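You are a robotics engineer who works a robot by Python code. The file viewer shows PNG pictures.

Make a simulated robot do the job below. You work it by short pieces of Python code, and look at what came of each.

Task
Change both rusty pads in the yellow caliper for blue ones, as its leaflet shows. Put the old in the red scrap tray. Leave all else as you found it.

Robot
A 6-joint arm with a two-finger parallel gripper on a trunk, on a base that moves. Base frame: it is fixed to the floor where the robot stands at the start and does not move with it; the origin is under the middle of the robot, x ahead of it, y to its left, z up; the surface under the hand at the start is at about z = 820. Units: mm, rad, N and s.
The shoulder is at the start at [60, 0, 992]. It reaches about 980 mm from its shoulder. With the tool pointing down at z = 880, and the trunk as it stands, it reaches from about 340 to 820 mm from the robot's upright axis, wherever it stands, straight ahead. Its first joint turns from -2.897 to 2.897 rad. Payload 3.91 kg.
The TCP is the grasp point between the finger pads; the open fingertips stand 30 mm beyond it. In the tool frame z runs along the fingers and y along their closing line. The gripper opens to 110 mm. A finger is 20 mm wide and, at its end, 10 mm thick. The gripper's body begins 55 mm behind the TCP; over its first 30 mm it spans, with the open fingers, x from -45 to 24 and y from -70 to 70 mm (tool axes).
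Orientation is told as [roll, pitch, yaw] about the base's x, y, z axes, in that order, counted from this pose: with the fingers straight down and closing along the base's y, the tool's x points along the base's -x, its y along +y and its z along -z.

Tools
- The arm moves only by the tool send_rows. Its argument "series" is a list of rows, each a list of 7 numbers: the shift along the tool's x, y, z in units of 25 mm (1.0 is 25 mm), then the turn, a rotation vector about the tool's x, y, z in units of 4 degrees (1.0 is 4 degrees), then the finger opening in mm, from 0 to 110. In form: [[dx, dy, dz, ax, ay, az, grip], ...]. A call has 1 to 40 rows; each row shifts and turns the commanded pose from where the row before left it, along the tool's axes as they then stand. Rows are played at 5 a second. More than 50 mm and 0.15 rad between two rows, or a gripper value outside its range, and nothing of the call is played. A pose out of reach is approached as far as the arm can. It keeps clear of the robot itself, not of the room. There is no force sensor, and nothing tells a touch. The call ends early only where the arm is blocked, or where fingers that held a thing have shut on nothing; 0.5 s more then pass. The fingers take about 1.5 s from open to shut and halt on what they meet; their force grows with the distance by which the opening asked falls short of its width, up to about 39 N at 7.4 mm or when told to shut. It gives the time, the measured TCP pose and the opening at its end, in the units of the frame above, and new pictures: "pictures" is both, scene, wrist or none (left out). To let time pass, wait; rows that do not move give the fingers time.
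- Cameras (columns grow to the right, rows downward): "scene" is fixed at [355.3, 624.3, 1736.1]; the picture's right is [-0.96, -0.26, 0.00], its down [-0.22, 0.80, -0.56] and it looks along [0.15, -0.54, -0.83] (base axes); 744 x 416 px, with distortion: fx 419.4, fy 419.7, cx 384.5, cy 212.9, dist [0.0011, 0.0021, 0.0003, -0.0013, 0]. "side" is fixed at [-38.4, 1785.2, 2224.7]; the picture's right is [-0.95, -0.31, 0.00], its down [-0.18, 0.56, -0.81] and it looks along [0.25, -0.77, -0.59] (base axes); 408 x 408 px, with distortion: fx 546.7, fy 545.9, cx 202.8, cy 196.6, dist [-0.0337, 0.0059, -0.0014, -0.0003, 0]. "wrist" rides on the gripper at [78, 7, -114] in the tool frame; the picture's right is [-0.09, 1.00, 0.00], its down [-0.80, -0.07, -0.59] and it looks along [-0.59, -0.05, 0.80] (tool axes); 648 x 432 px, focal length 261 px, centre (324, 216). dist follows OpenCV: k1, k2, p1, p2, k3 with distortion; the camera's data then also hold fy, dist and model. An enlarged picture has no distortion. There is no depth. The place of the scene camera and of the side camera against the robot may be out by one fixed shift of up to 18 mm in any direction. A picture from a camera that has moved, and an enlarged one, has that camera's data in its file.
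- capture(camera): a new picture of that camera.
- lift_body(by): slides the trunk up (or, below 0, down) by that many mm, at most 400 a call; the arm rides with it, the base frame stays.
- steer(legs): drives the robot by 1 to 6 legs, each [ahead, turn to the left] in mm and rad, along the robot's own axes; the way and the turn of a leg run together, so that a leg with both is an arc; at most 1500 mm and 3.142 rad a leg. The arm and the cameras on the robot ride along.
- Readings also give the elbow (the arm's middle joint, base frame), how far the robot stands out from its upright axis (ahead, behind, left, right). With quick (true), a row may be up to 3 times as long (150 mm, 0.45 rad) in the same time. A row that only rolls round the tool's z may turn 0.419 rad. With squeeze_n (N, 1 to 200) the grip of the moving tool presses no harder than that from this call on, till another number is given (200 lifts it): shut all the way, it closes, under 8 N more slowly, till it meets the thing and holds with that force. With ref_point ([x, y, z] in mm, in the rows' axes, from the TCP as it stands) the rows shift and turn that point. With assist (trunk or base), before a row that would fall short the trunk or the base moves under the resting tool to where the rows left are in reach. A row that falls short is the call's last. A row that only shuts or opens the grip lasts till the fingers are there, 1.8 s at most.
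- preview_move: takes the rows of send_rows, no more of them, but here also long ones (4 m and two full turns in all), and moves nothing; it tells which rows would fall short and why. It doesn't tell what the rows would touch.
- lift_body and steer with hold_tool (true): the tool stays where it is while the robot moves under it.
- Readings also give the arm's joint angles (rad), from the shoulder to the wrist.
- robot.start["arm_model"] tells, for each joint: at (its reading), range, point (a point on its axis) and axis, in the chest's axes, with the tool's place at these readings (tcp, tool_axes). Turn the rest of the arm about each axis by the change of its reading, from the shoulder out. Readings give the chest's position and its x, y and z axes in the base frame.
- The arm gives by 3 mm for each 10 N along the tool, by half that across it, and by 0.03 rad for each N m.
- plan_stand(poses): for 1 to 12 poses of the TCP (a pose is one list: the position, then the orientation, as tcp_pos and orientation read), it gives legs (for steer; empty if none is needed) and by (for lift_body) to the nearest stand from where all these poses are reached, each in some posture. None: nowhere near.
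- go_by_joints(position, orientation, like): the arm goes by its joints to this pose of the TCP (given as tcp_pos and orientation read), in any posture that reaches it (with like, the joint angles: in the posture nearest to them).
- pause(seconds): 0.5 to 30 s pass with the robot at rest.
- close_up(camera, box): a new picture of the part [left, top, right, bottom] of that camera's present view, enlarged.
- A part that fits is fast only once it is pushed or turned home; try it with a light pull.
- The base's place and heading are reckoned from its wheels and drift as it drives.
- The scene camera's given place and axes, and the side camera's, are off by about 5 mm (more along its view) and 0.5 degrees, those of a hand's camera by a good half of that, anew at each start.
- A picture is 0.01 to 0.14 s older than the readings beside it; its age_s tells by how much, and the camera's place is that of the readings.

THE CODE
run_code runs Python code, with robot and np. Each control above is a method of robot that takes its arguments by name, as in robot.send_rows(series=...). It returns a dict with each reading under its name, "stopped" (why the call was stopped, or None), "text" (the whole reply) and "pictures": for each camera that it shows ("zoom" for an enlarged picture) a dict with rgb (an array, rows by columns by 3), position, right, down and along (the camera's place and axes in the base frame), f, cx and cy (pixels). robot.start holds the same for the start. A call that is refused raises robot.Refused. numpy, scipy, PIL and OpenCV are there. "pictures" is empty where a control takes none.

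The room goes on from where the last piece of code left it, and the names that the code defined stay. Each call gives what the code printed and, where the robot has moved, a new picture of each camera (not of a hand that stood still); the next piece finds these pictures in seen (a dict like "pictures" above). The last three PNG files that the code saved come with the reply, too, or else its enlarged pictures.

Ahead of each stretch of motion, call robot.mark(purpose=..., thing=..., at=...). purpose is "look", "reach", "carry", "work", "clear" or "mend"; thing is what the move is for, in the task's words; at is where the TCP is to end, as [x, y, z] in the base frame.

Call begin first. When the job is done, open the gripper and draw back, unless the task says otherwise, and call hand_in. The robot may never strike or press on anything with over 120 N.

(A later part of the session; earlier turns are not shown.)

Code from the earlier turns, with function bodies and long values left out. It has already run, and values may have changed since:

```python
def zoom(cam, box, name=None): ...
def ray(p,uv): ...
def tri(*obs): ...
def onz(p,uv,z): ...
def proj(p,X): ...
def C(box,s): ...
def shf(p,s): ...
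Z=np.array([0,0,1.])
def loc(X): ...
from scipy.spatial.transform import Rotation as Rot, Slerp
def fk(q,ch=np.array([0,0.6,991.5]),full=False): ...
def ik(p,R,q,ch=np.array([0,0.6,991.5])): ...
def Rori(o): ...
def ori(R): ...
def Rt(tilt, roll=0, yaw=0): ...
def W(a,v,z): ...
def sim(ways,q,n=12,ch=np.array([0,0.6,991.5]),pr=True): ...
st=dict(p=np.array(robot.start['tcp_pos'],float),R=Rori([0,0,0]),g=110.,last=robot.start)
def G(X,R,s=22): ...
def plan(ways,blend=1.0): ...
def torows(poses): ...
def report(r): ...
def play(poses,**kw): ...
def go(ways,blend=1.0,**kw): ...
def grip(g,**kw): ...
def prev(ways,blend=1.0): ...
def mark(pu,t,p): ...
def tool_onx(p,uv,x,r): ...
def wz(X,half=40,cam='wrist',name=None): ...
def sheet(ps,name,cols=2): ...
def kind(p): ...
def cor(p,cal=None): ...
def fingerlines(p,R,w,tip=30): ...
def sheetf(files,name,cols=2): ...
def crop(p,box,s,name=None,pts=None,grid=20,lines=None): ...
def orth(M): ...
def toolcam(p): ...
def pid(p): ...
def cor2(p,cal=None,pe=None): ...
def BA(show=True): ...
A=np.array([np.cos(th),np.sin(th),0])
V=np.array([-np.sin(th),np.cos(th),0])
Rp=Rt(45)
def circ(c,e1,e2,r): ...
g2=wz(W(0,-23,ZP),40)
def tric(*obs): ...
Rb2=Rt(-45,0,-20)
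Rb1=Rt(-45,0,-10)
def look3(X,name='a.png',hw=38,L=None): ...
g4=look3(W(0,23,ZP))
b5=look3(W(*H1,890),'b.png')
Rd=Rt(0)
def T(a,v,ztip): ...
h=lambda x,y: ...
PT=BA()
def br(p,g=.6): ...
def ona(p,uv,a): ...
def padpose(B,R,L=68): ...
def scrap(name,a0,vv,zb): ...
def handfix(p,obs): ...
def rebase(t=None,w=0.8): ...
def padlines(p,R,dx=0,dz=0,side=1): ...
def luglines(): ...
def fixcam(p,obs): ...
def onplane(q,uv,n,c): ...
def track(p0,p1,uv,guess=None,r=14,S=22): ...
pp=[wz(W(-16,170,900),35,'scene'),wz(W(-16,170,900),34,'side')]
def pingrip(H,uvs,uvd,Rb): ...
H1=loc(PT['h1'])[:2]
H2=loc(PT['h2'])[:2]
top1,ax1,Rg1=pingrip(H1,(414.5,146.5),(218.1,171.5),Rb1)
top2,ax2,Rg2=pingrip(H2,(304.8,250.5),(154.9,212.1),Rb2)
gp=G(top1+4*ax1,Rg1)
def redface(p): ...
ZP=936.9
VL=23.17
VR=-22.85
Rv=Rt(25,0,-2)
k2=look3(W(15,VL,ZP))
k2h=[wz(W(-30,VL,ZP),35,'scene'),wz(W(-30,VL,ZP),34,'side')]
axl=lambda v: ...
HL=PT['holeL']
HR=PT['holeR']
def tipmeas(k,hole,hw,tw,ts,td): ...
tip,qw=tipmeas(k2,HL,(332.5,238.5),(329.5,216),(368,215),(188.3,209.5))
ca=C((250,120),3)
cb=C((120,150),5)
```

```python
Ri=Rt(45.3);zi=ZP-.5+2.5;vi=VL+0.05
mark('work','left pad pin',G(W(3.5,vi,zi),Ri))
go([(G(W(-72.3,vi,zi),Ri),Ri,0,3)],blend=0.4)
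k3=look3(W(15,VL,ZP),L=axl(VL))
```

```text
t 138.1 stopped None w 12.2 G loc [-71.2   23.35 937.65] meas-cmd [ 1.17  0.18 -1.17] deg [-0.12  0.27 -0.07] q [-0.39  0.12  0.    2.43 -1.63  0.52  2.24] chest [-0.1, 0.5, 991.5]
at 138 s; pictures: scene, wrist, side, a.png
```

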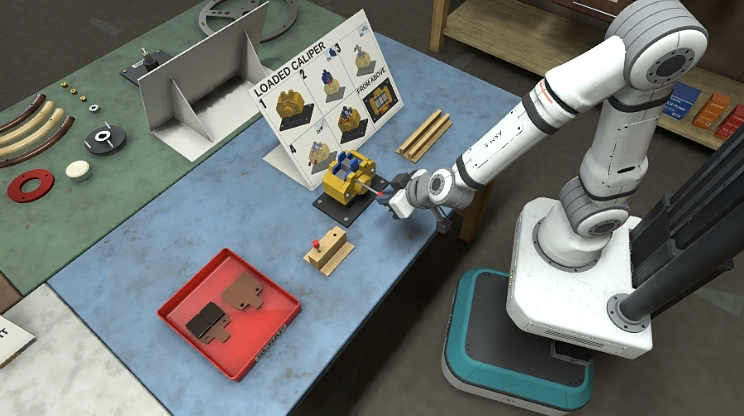

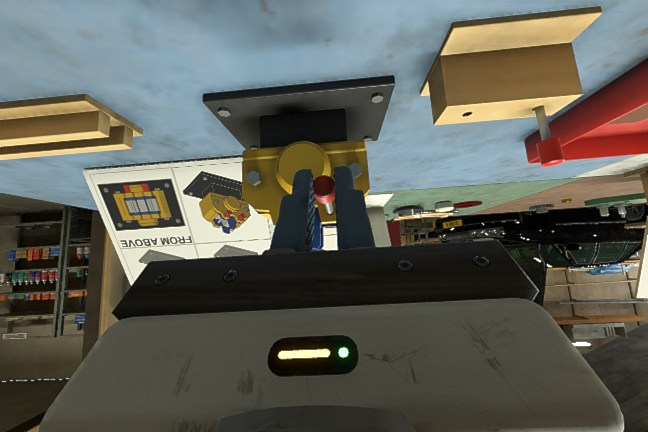

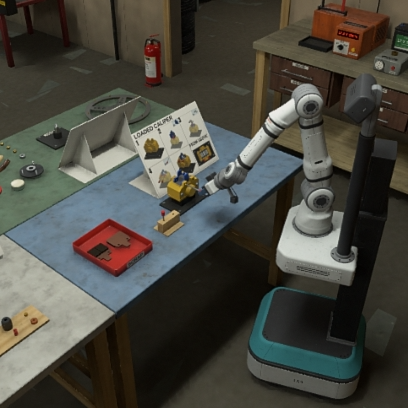

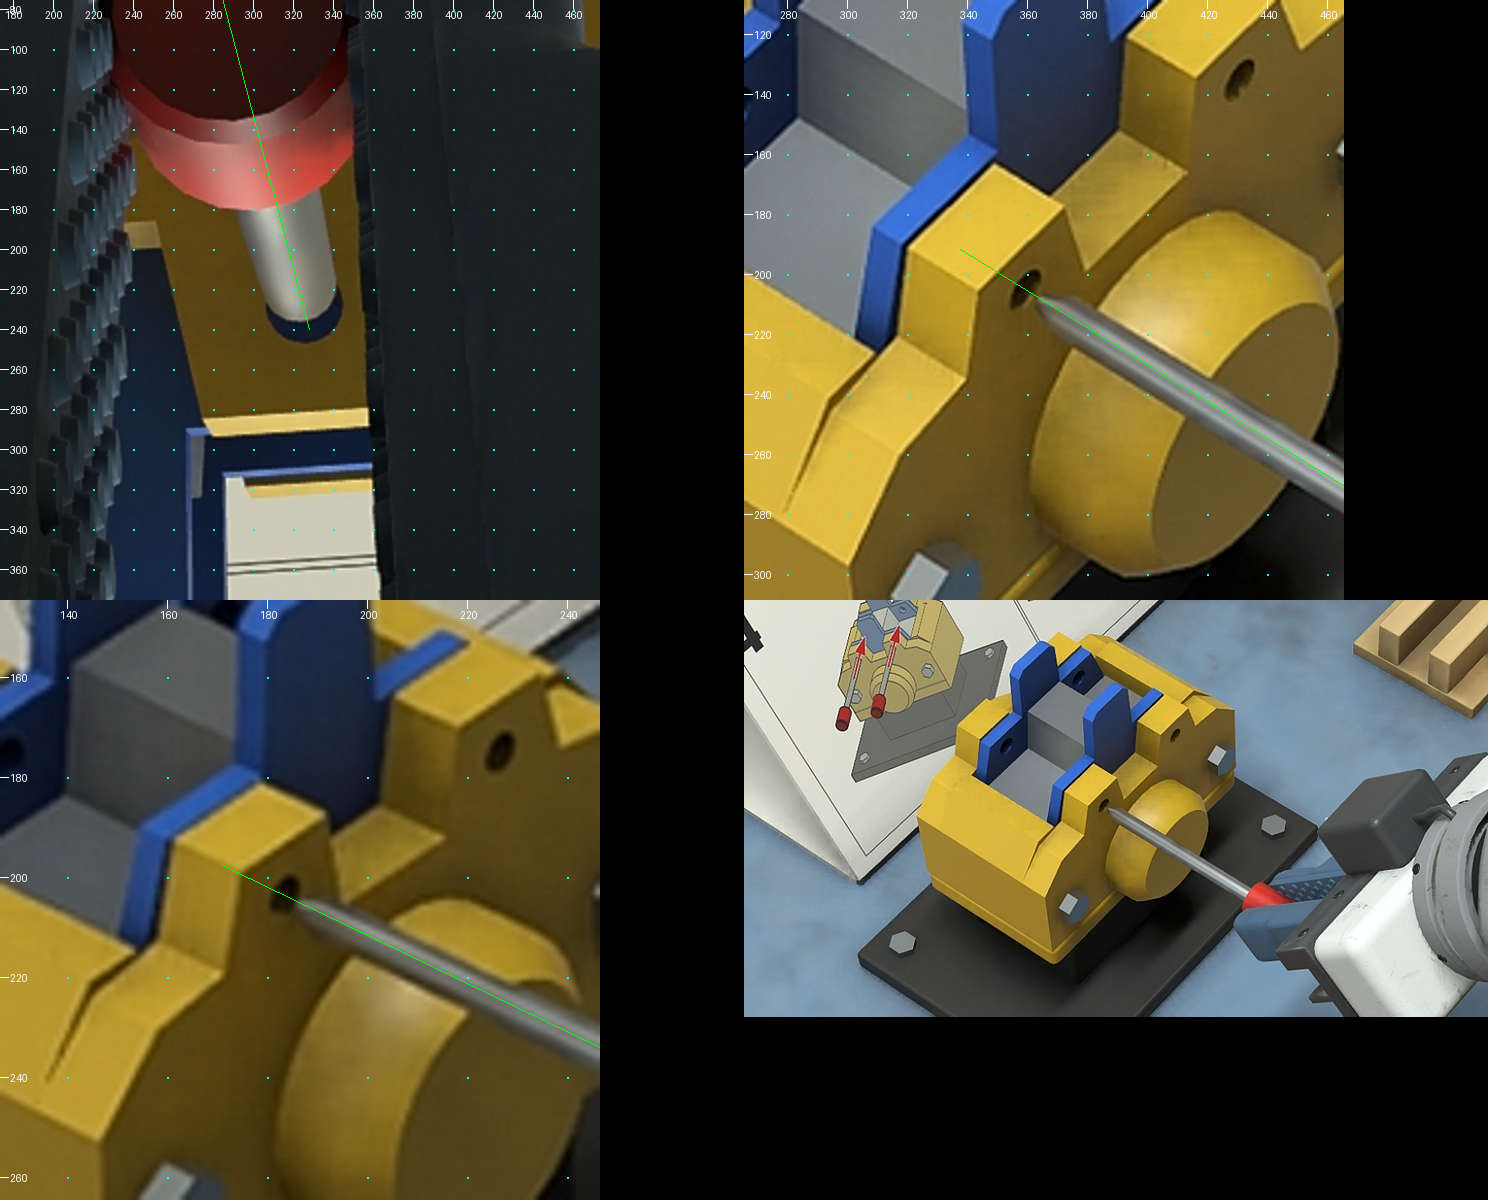

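```python
zi+=0.3
go([(G(W(-48,vi,zi),Ri),Ri,0,3.5),(G(W(-23,vi,zi),Ri),Ri,0,6)])
axl=lambda v:[[W(95,v,ZP),W(-85,v,ZP)]]
k4=look3(W(40,VL,ZP),L=axl(VL))
```

```text
t 141.1 stopped None w 12.2 G loc [-26.22  23.56 937.94] meas-cmd [-3.13  0.4  -1.17] deg [-0.04  0.32 -0.16] q [-0.3   0.19  0.    2.33 -1.64  0.46  2.17] chest [-0.6, 0.8, 991.5]
at 141 s; pictures: scene, wrist, side, a.png
```

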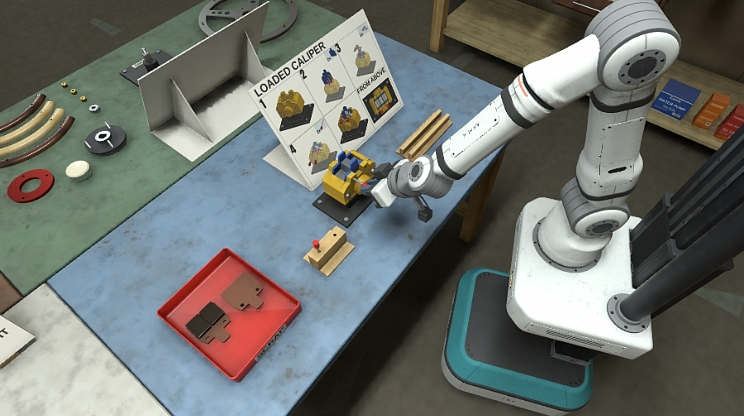

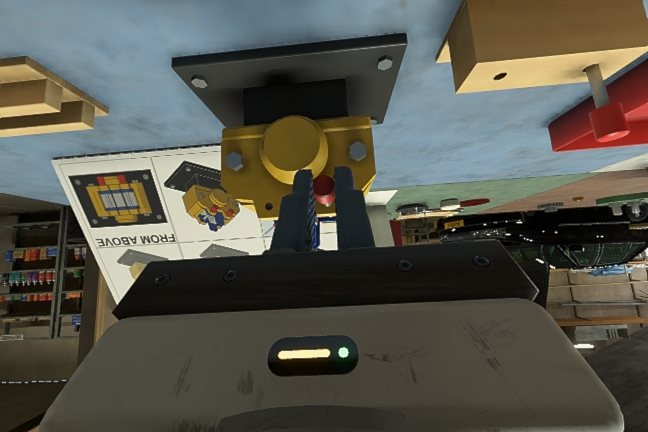

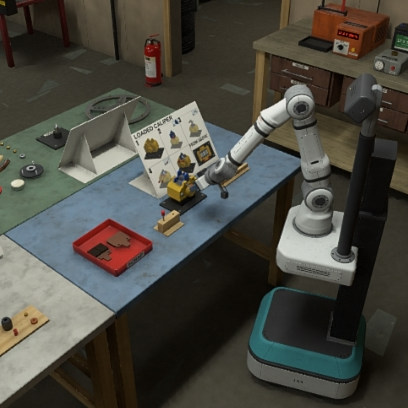

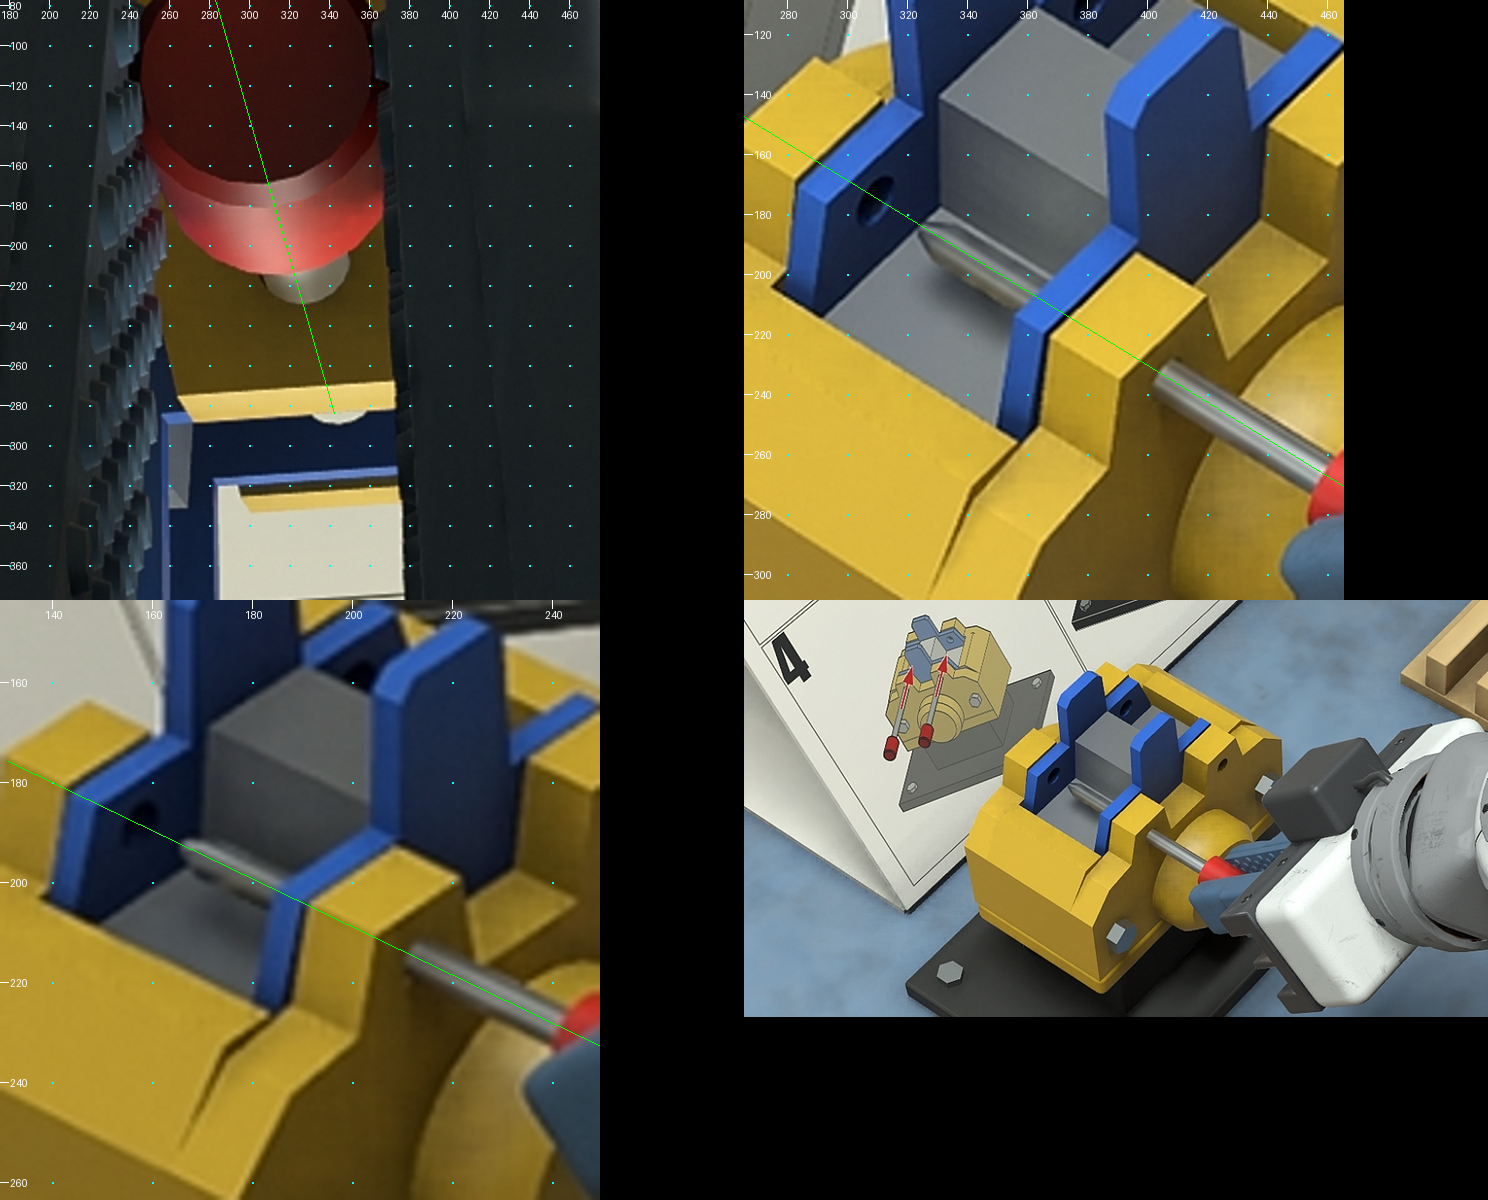

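```python
go([(G(W(-2,vi,zi),Ri),Ri,0,4),(G(W(9.5,vi,zi),Ri),Ri,0,2.5)])
def headL(v): return [circ(W(18.65,v,ZP),V,Z,6.8),circ(W(-0.4,v,ZP),V,Z,6)]
k5=look3(W(30,VL,ZP))
k5b=[wz(W(0,23,ZP),35,'scene'),wz(W(0,23,ZP),34,'side')]
sheet([crop(k5b[0],(280,140,400,260),5),crop(g4[1],(280,140,400,260),5),crop(k5b[1],(135,165,215,245),7),crop(g4[2],(135,165,215,245),7)],'b.png')
```

```text
t 143.8 stopped None w 12.2 G loc [  3.21  22.66 938.13] meas-cmd [-6.09 -0.57 -0.87] deg [-0.08  0.72  0.14] q [-0.24  0.24  0.    2.26 -1.62  0.42  2.1 ] chest [-0.7, 0.2, 990.0]
at 144 s; pictures: scene, wrist, side, a.png, b.png
```

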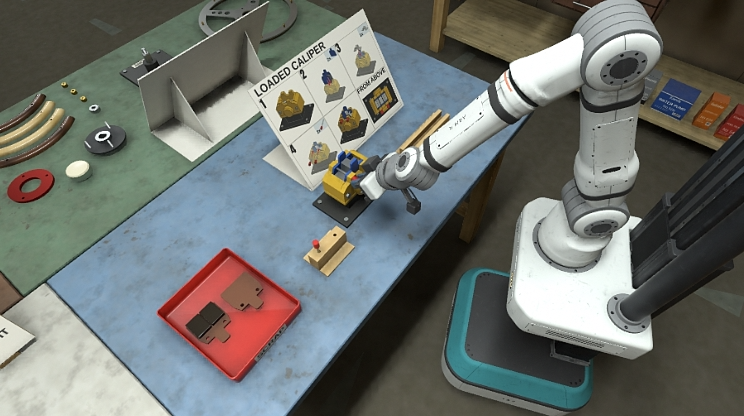

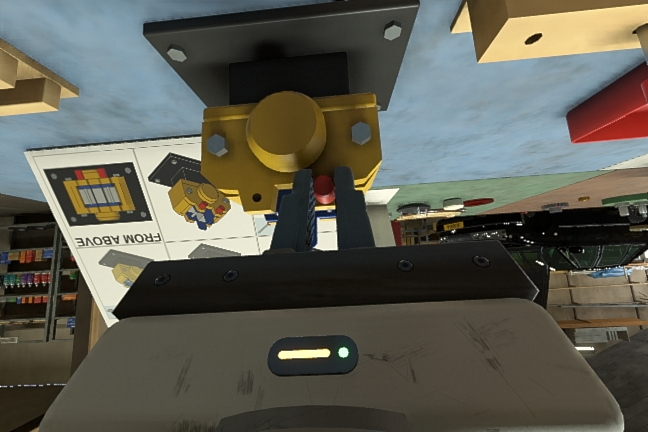

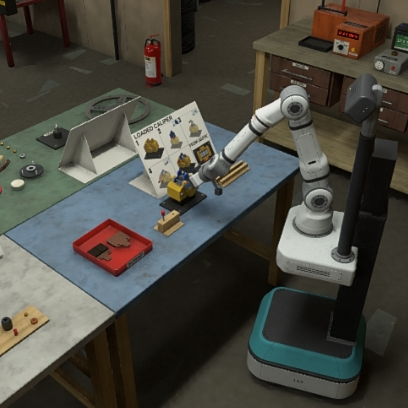

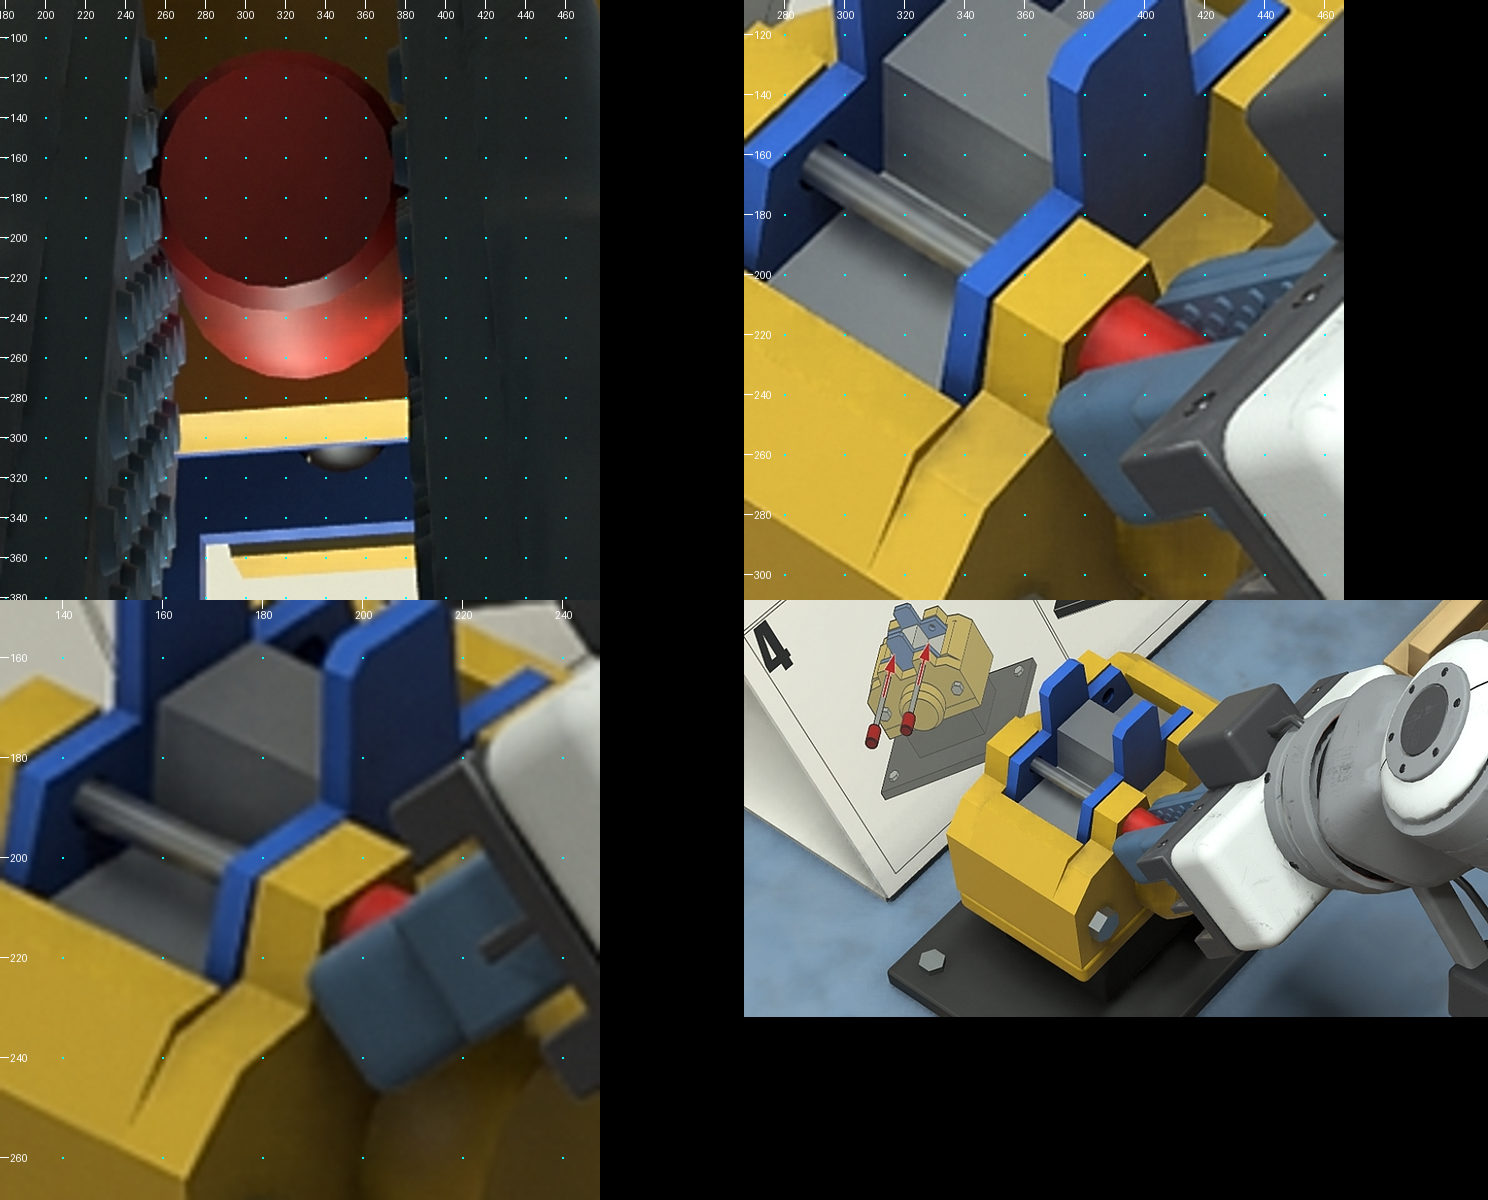

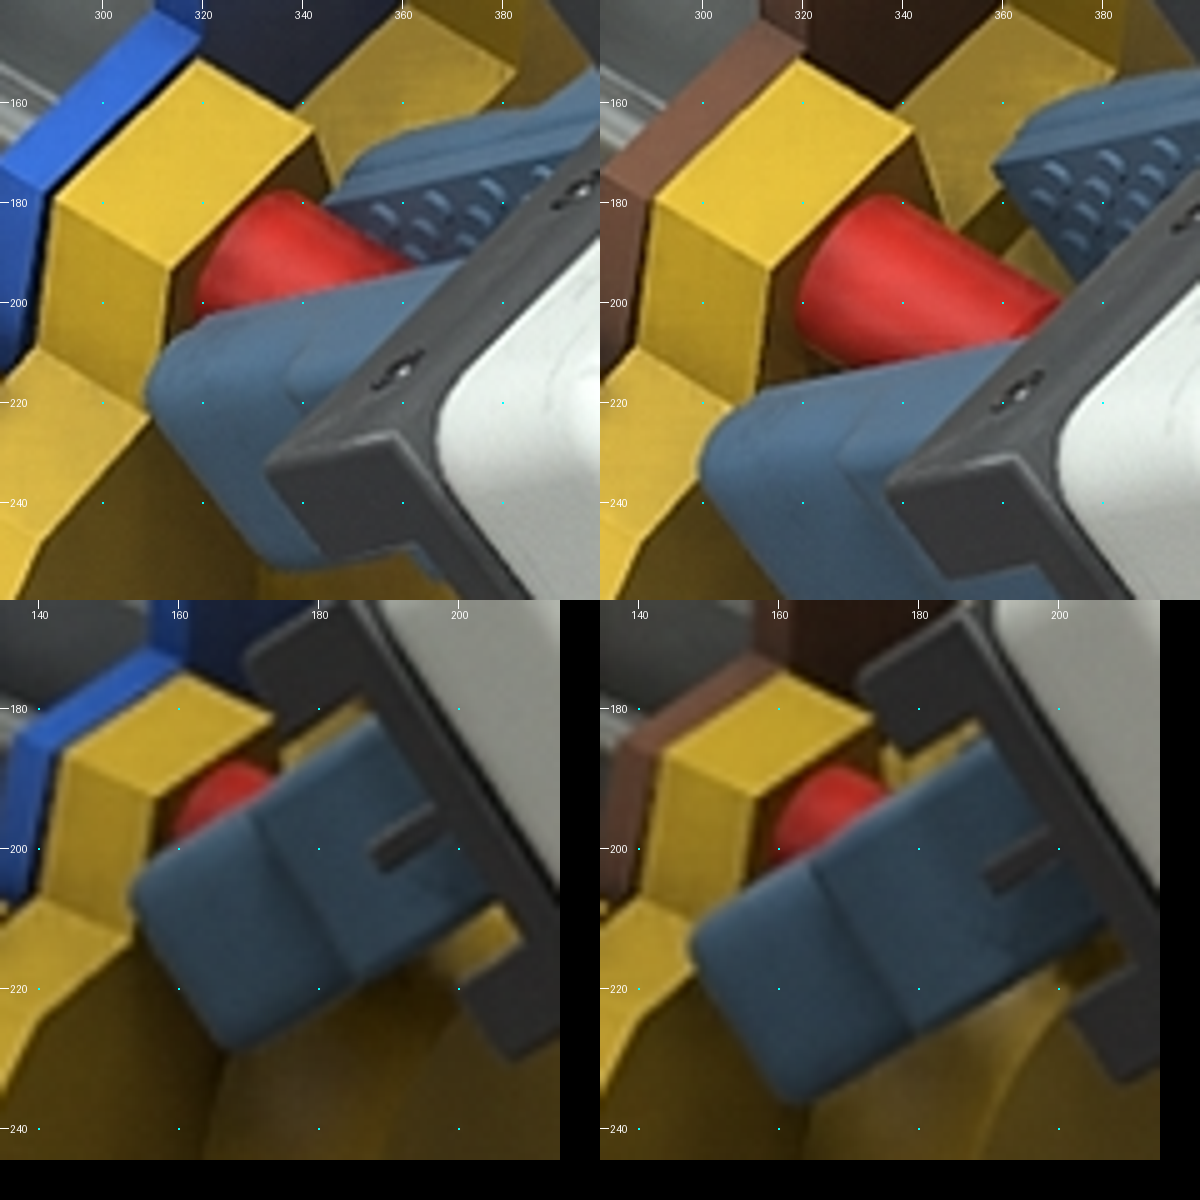

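```python
go([(G(W(1.8,vi,zi-0.4),Ri),Ri,0,3)],blend=0.5)
k6=[wz(W(0,23,ZP),35,'scene'),wz(W(0,23,ZP),34,'side')]
sheet([crop(k6[0],(280,140,400,260),5),crop(g4[1],(280,140,400,260),5),crop(k6[1],(135,165,215,245),7),crop(g4[2],(135,165,215,245),7)],'b.png')
```

```text
t 144.7 stopped None w 12.2 G loc [  3.35  22.95 937.38] meas-cmd [ 1.59 -0.26 -1.37] deg [-0.04  0.15  0.01] q [-0.25  0.23  0.    2.27 -1.66  0.43  2.14] chest [1.4, -0.3, 990.8]
at 145 s; pictures: scene, wrist, side, b.png
```

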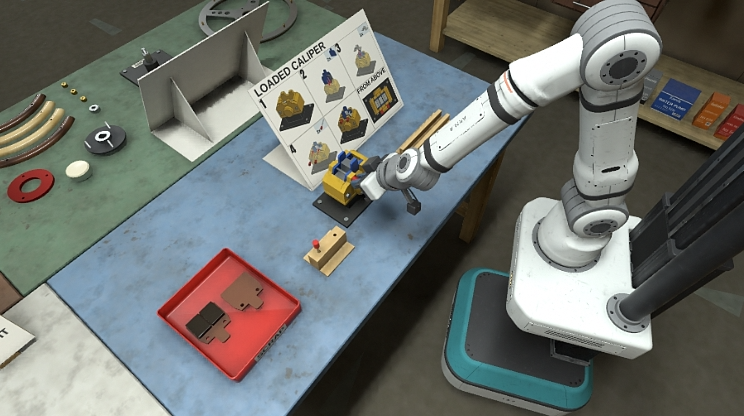

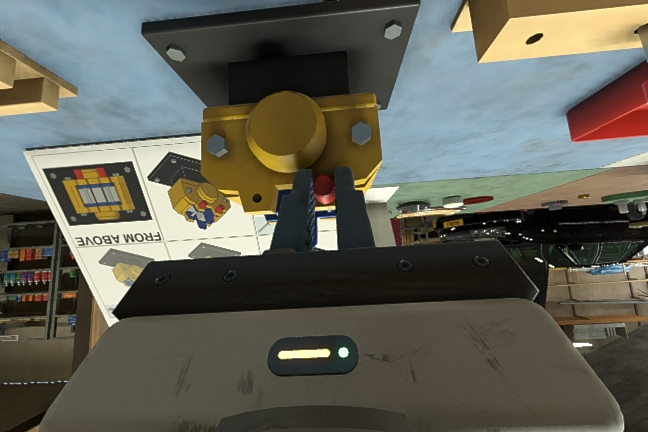

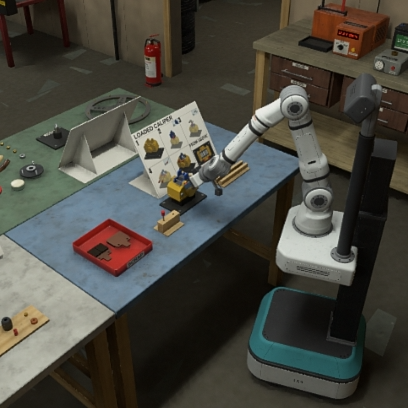

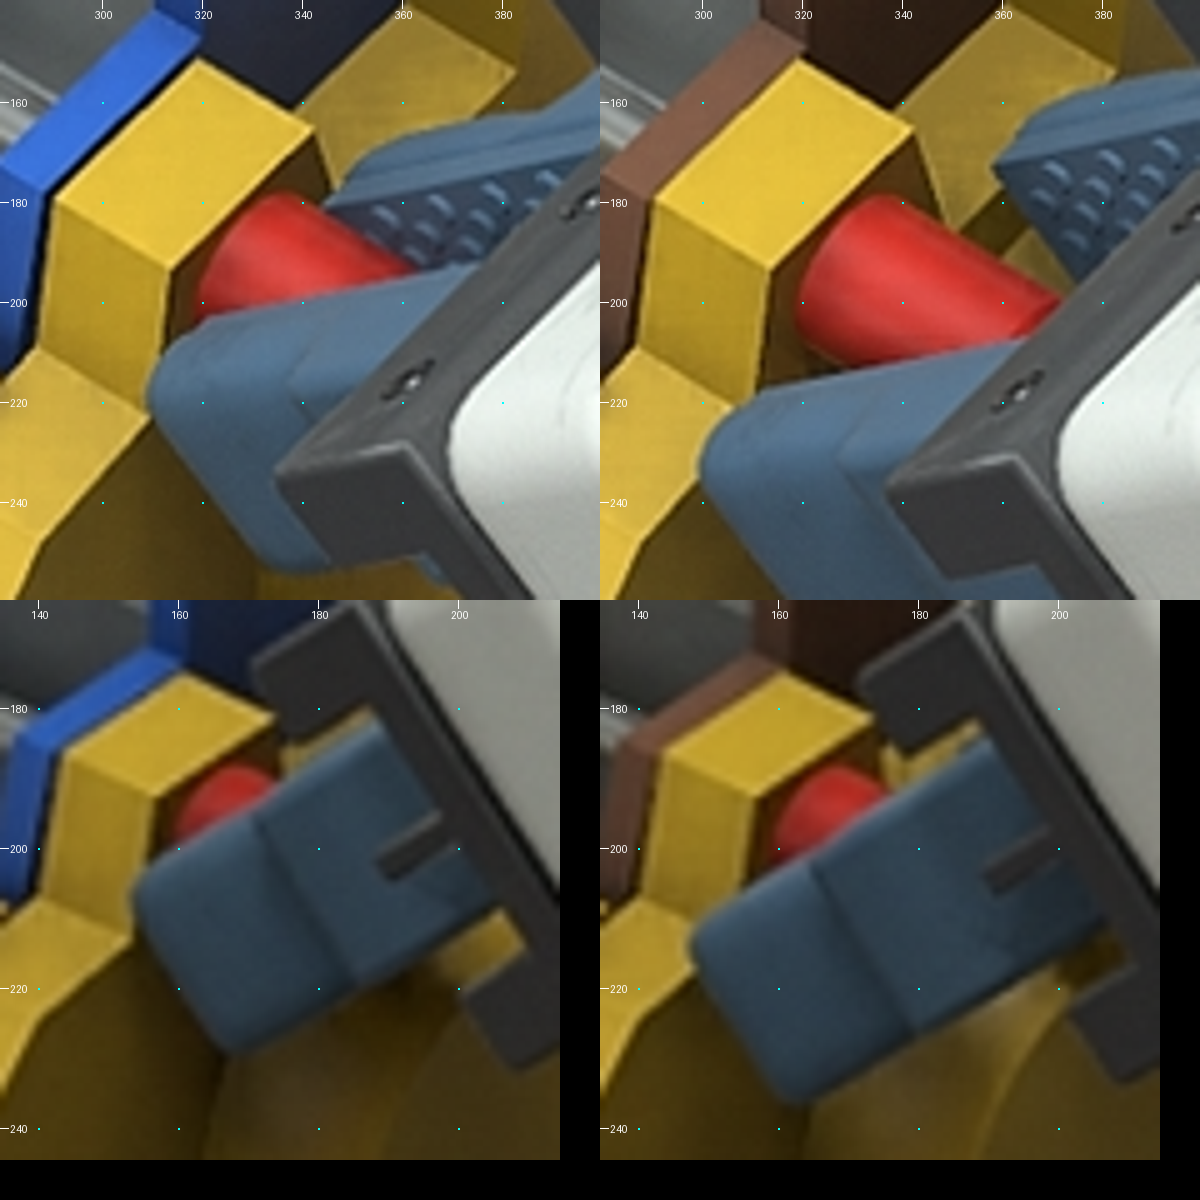

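```python
mark('clear','left pad pin',G(W(-28,VL,ZP+8),Ri))
grip(27)
gp=G(top2+4*ax2+0.5*A,Rg2)
mark('reach','right pad pin',gp)
go([(G(W(-30,VL,ZP+14),Ri),Ri,27,12),(G(top2-42*ax2+4*A,Rg2),Rg2,27,28),(G(top2-10*ax2+0.5*A,Rg2),Rg2,27,12),(gp,Rg2,27,6)])
k7=look3(top2)
sp_=wz(W(33,0,935),35,'scene',name='b.png')
```

```text
t 145.3 stopped None w 27.3 G loc [  2.16  22.75 937.52] meas-cmd [ 0.37 -0.42 -1.27] deg [-0.12  0.04 -0.07] q [-0.25  0.23  0.    2.27 -1.67  0.43  2.15] chest [1.1, -0.3, 990.8]
t 150.2 stopped None w 27.3 G loc [-14.78 201.47 911.1 ] meas-cmd [ 1.54  0.5  -0.98] deg [-0.15 -0.05  0.04] q [-0.15  0.94  0.    1.06  0.55  1.69  0.81] chest [1.1, -0.3, 990.8]
at 150 s; pictures: scene, wrist, side, a.png, b.png
```

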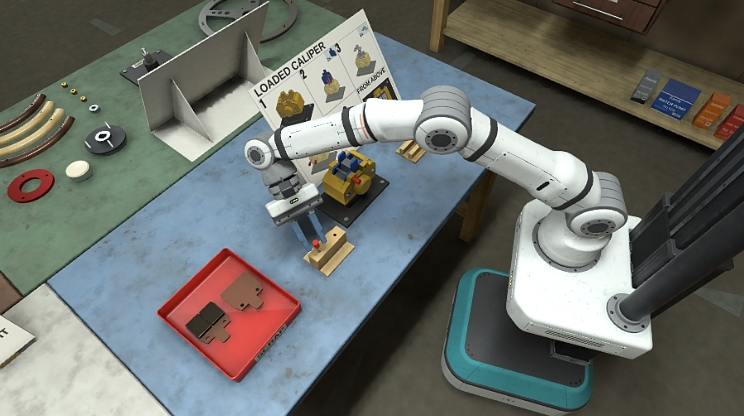

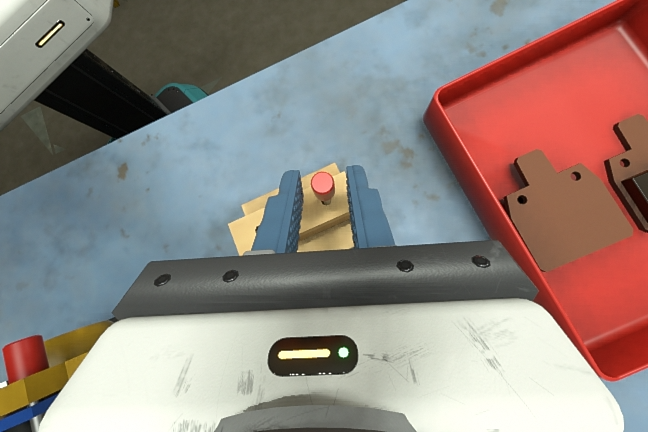

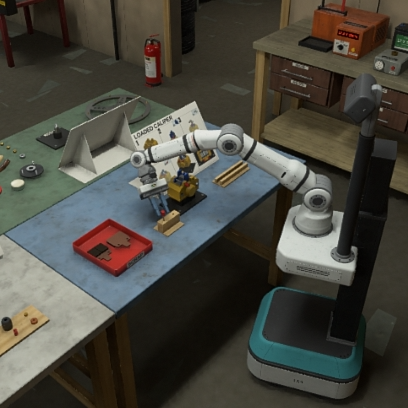

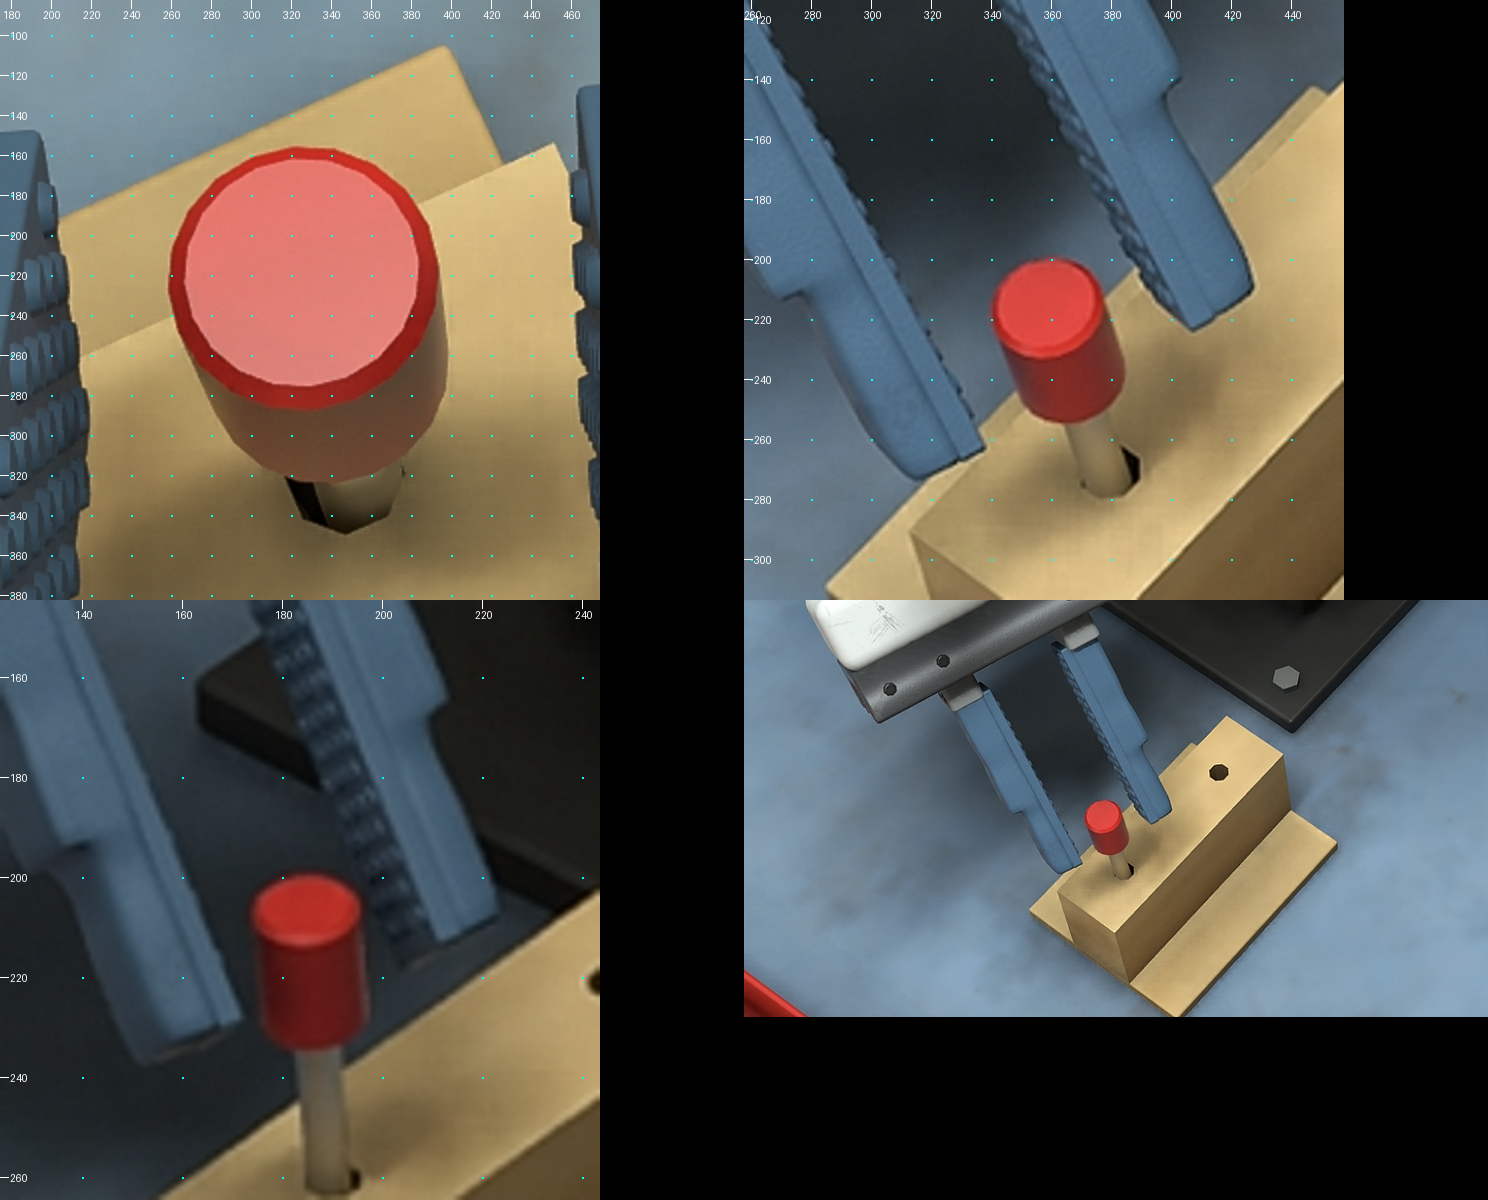

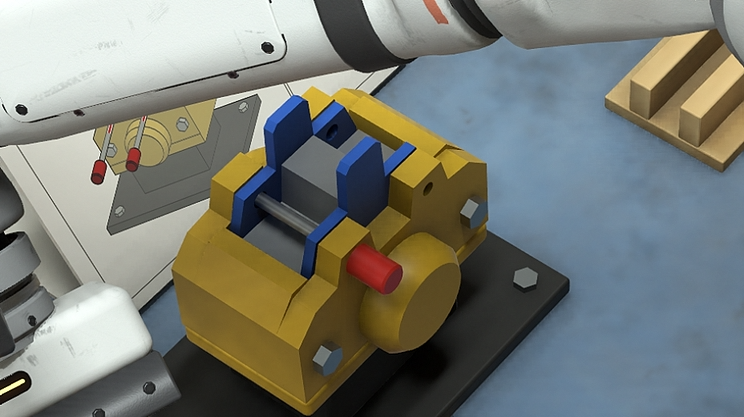

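```python
grip(0)
assert 11<st['last']['width']<14
zi=941.0;vi=VR
mark('carry','right pad pin',G(W(4.5,vi,zi),Ri))
Rv=Rt(36)
go([(gp-15*ax2-0.7*A,Rg2,0,6),(gp-45*ax2-1.2*A-0.7*V,Rg2,0,11),(G(W(-18,200,985),Rg2),Rg2,0,16),(G(W(-82,30,992),Rv),Rv,0,25),(G(W(-80,vi,zi+2),Ri),Ri,0,16),(G(W(-74,vi,zi),Ri),Ri,0,3)])
k8=look3(W(15,VR,ZP),L=axl(VR))
k8h=[wz(W(-30,VR,ZP),35,'scene'),wz(W(-30,VR,ZP),34,'side')]
sheet([crop(cor(k8h[0]),(250,120,490,300),3,lines=axl(VR)),crop(cor(k8h[1]),(120,150,270,260),5,lines=axl(VR))],'b.png')
_=crop(br(k8[0]),(150,0,450,300),3,'c.png')
```

```text
t 151.0 stopped None w 12.0 G loc [-16.8  200.25 911.93] meas-cmd [-0.45 -0.72 -0.18] deg [-0.06  0.04  0.12] q [-0.15  0.94  0.    1.06  0.55  1.7   0.81] chest [1.1, -0.4, 990.8]
t 156.8 stopped None w 12.0 G loc [-72.3  -23.93 940.2 ] meas-cmd [ 1.73 -1.01 -0.77] deg [-0.04  0.09 -0.22] q [-0.28  0.05  0.    2.52 -1.76  0.46  2.28] chest [0.9, -0.3, 990.8]
at 157 s; pictures: scene, wrist, side, a.png, b.png, c.png
```

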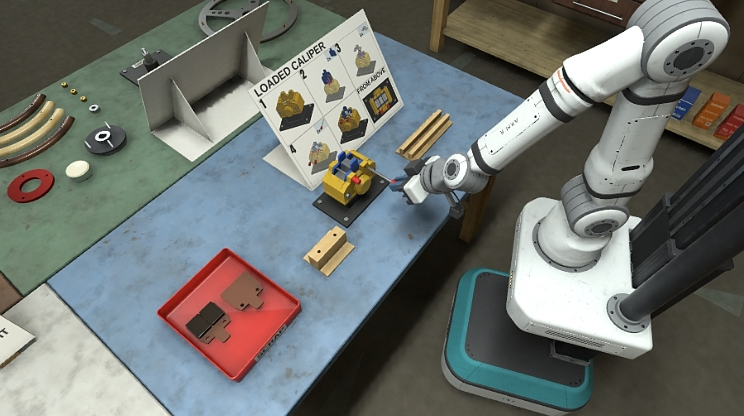

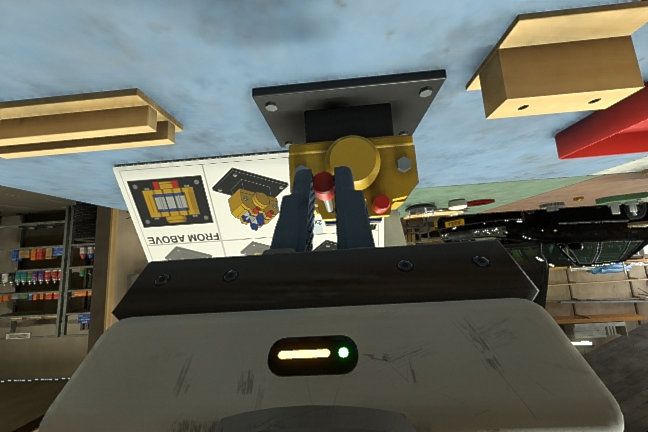

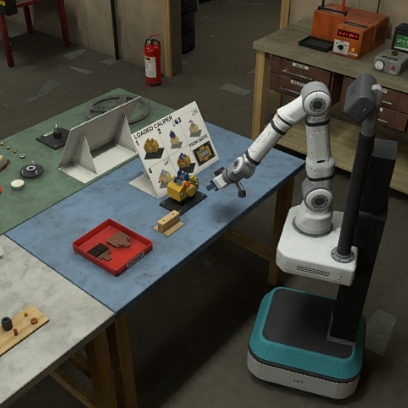

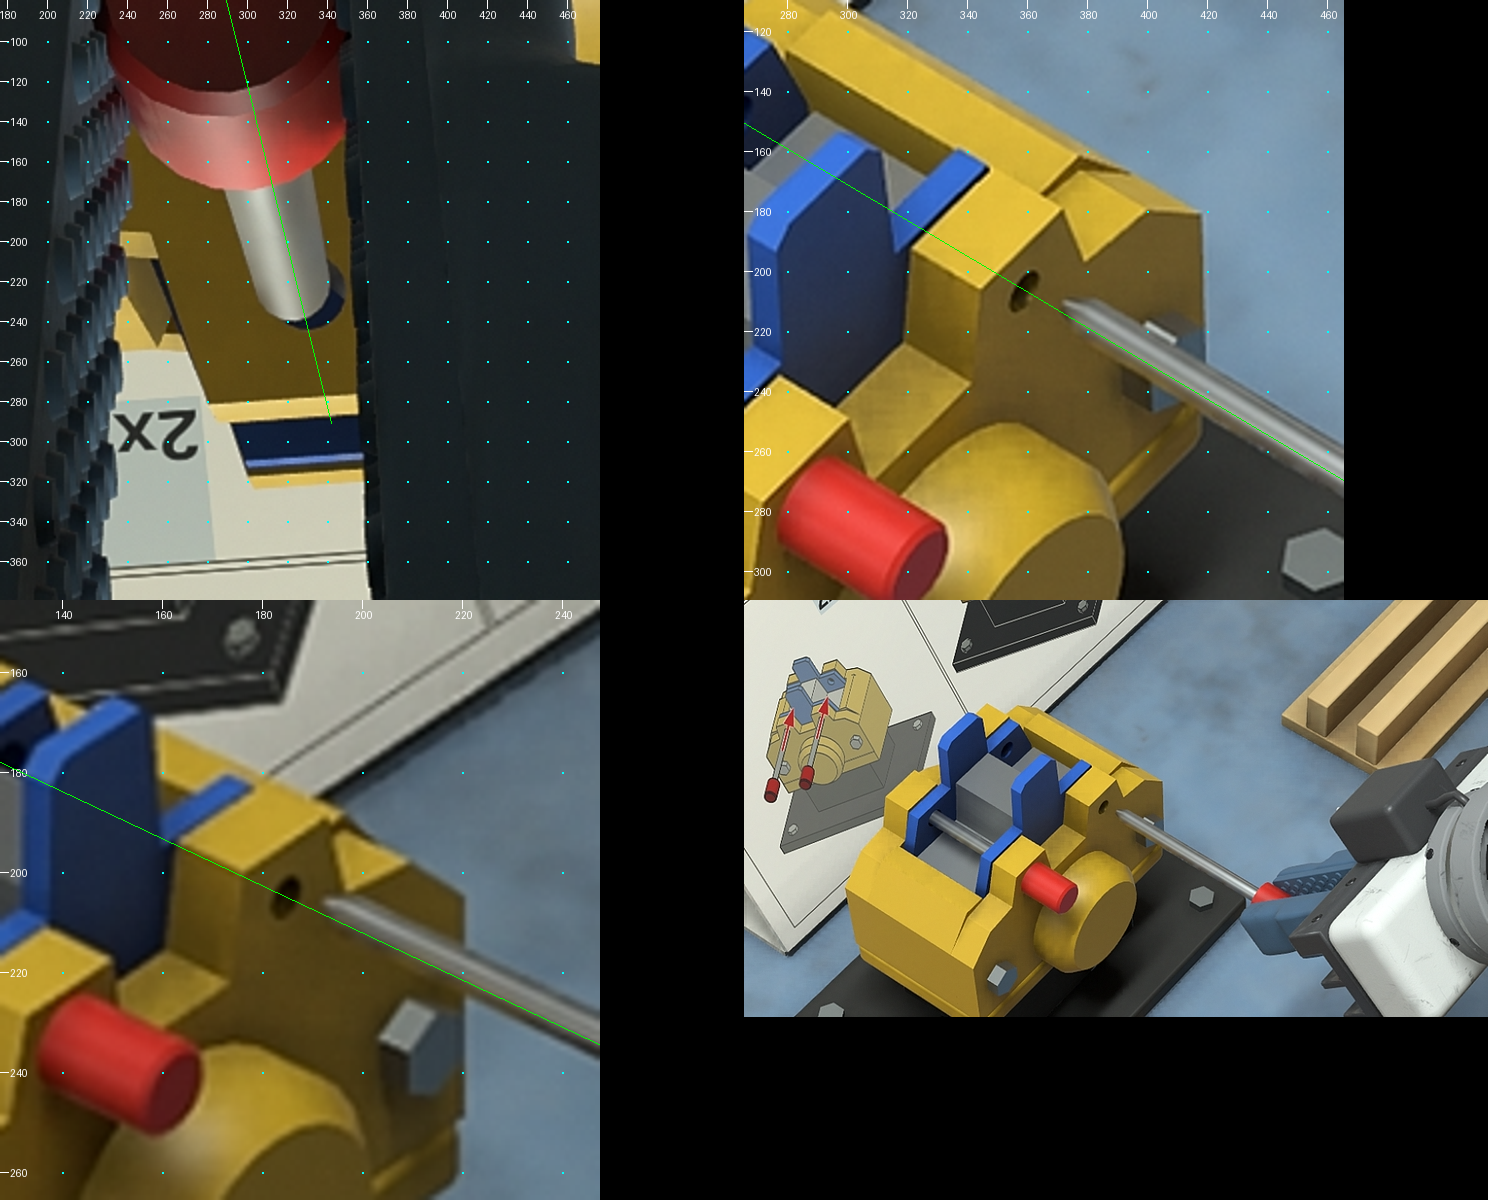

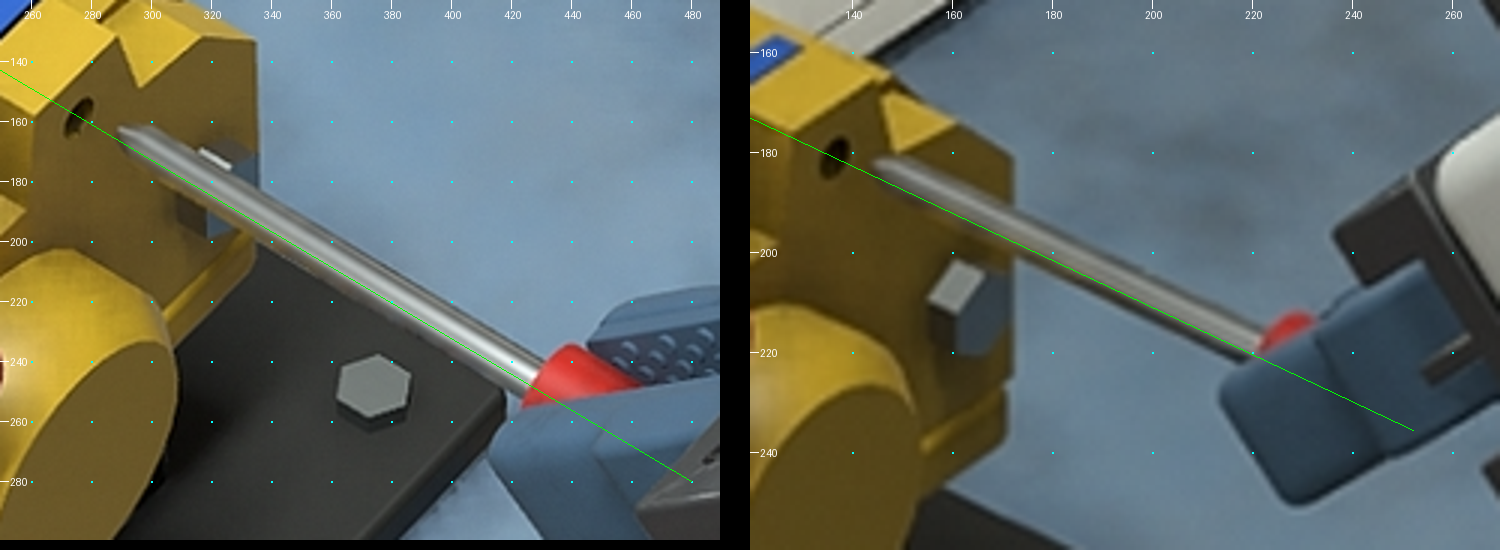

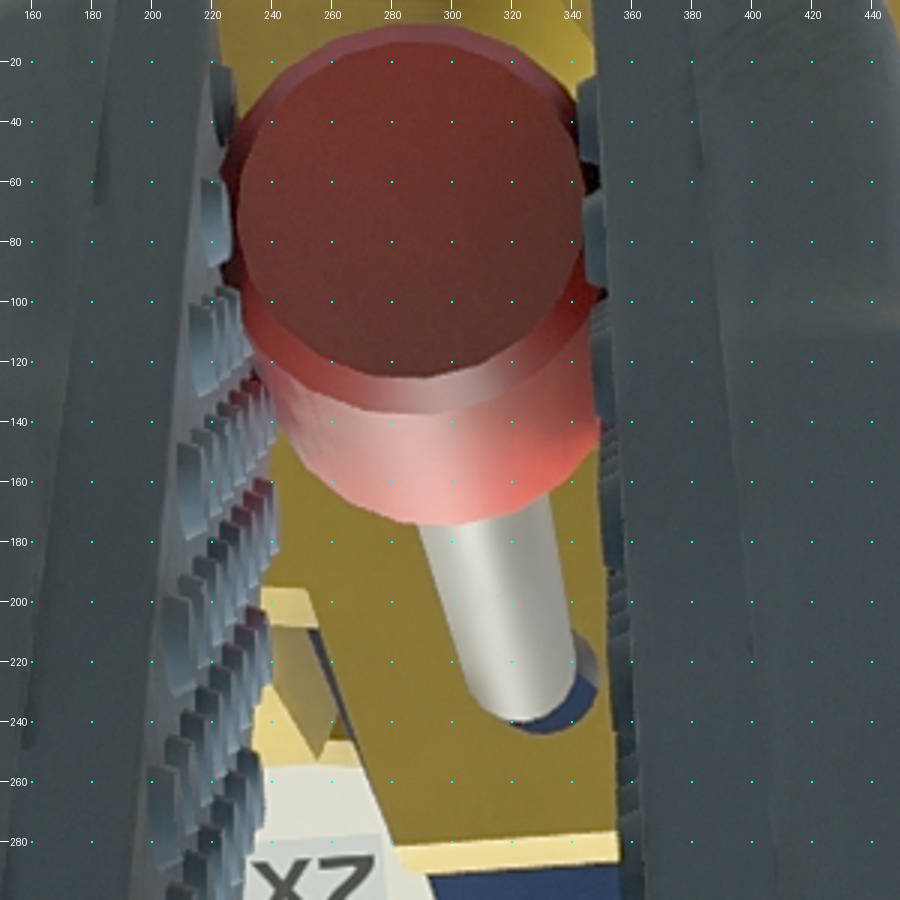

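```python
tip,qw=tipmeas(k8,HR,(329.7,225),(324.3,226.5),(372,210),(192.5,205.7))
for xy in [(119,131),(533,380)]: print('scene',onplane(cor(k8h[0]),ca(*xy),V,loc(tip)[1]))
for xy in [(125,161),(514,347)]: print('side',onplane(cor(k8h[1]),cb(*xy),V,loc(tip)[1]))
hd=onplane(qw,(286.3,69),A,loc(tip)[0]-92.3);print('head end',hd)
tl=loc(tip);dp=np.degrees((tl[2]-hd[2])/92.3);print('pitch',dp)
assert abs(dp)<1.5 and np.abs(tl[1:]-loc(HR)[1:]).max()<2.5
Ri=Rt(45.3-dp);zi+=ZP-hd[2];vi+=0.8*(loc(HR)[1]-tl[1]);ai=-74+16.3-tl[0]
go([(G(W(ai,vi,zi),Ri),Ri,0,3)],blend=0.4)
k9=look3(W(15,VR,ZP),L=axl(VR))
```

```text
tip [ 12.24 -23.53 938.39] [0.1, 0.1, 0.1, 0.2, 0.3] hole [ 18.57 -22.75 937.04]
scene [ 12.21 -23.53 938.01]
scene [-58.29 -23.53 937.45]
side [ 11.74 -23.53 938.88]
side [-58.17 -23.53 938.35]
head end [-80.06 -23.32 937.86]
pitch 0.3315441505334339
t 157.7 stopped None w 12.0 G loc [-68.22 -21.84 938.95] meas-cmd [ 1.7   0.44 -1.11] deg [-0.   -0.07 -0.18] q [-0.27  0.06  0.    2.5  -1.77  0.45  2.28] chest [1.1, -0.3, 990.8]
at 158 s; pictures: scene, wrist, side, a.png
```

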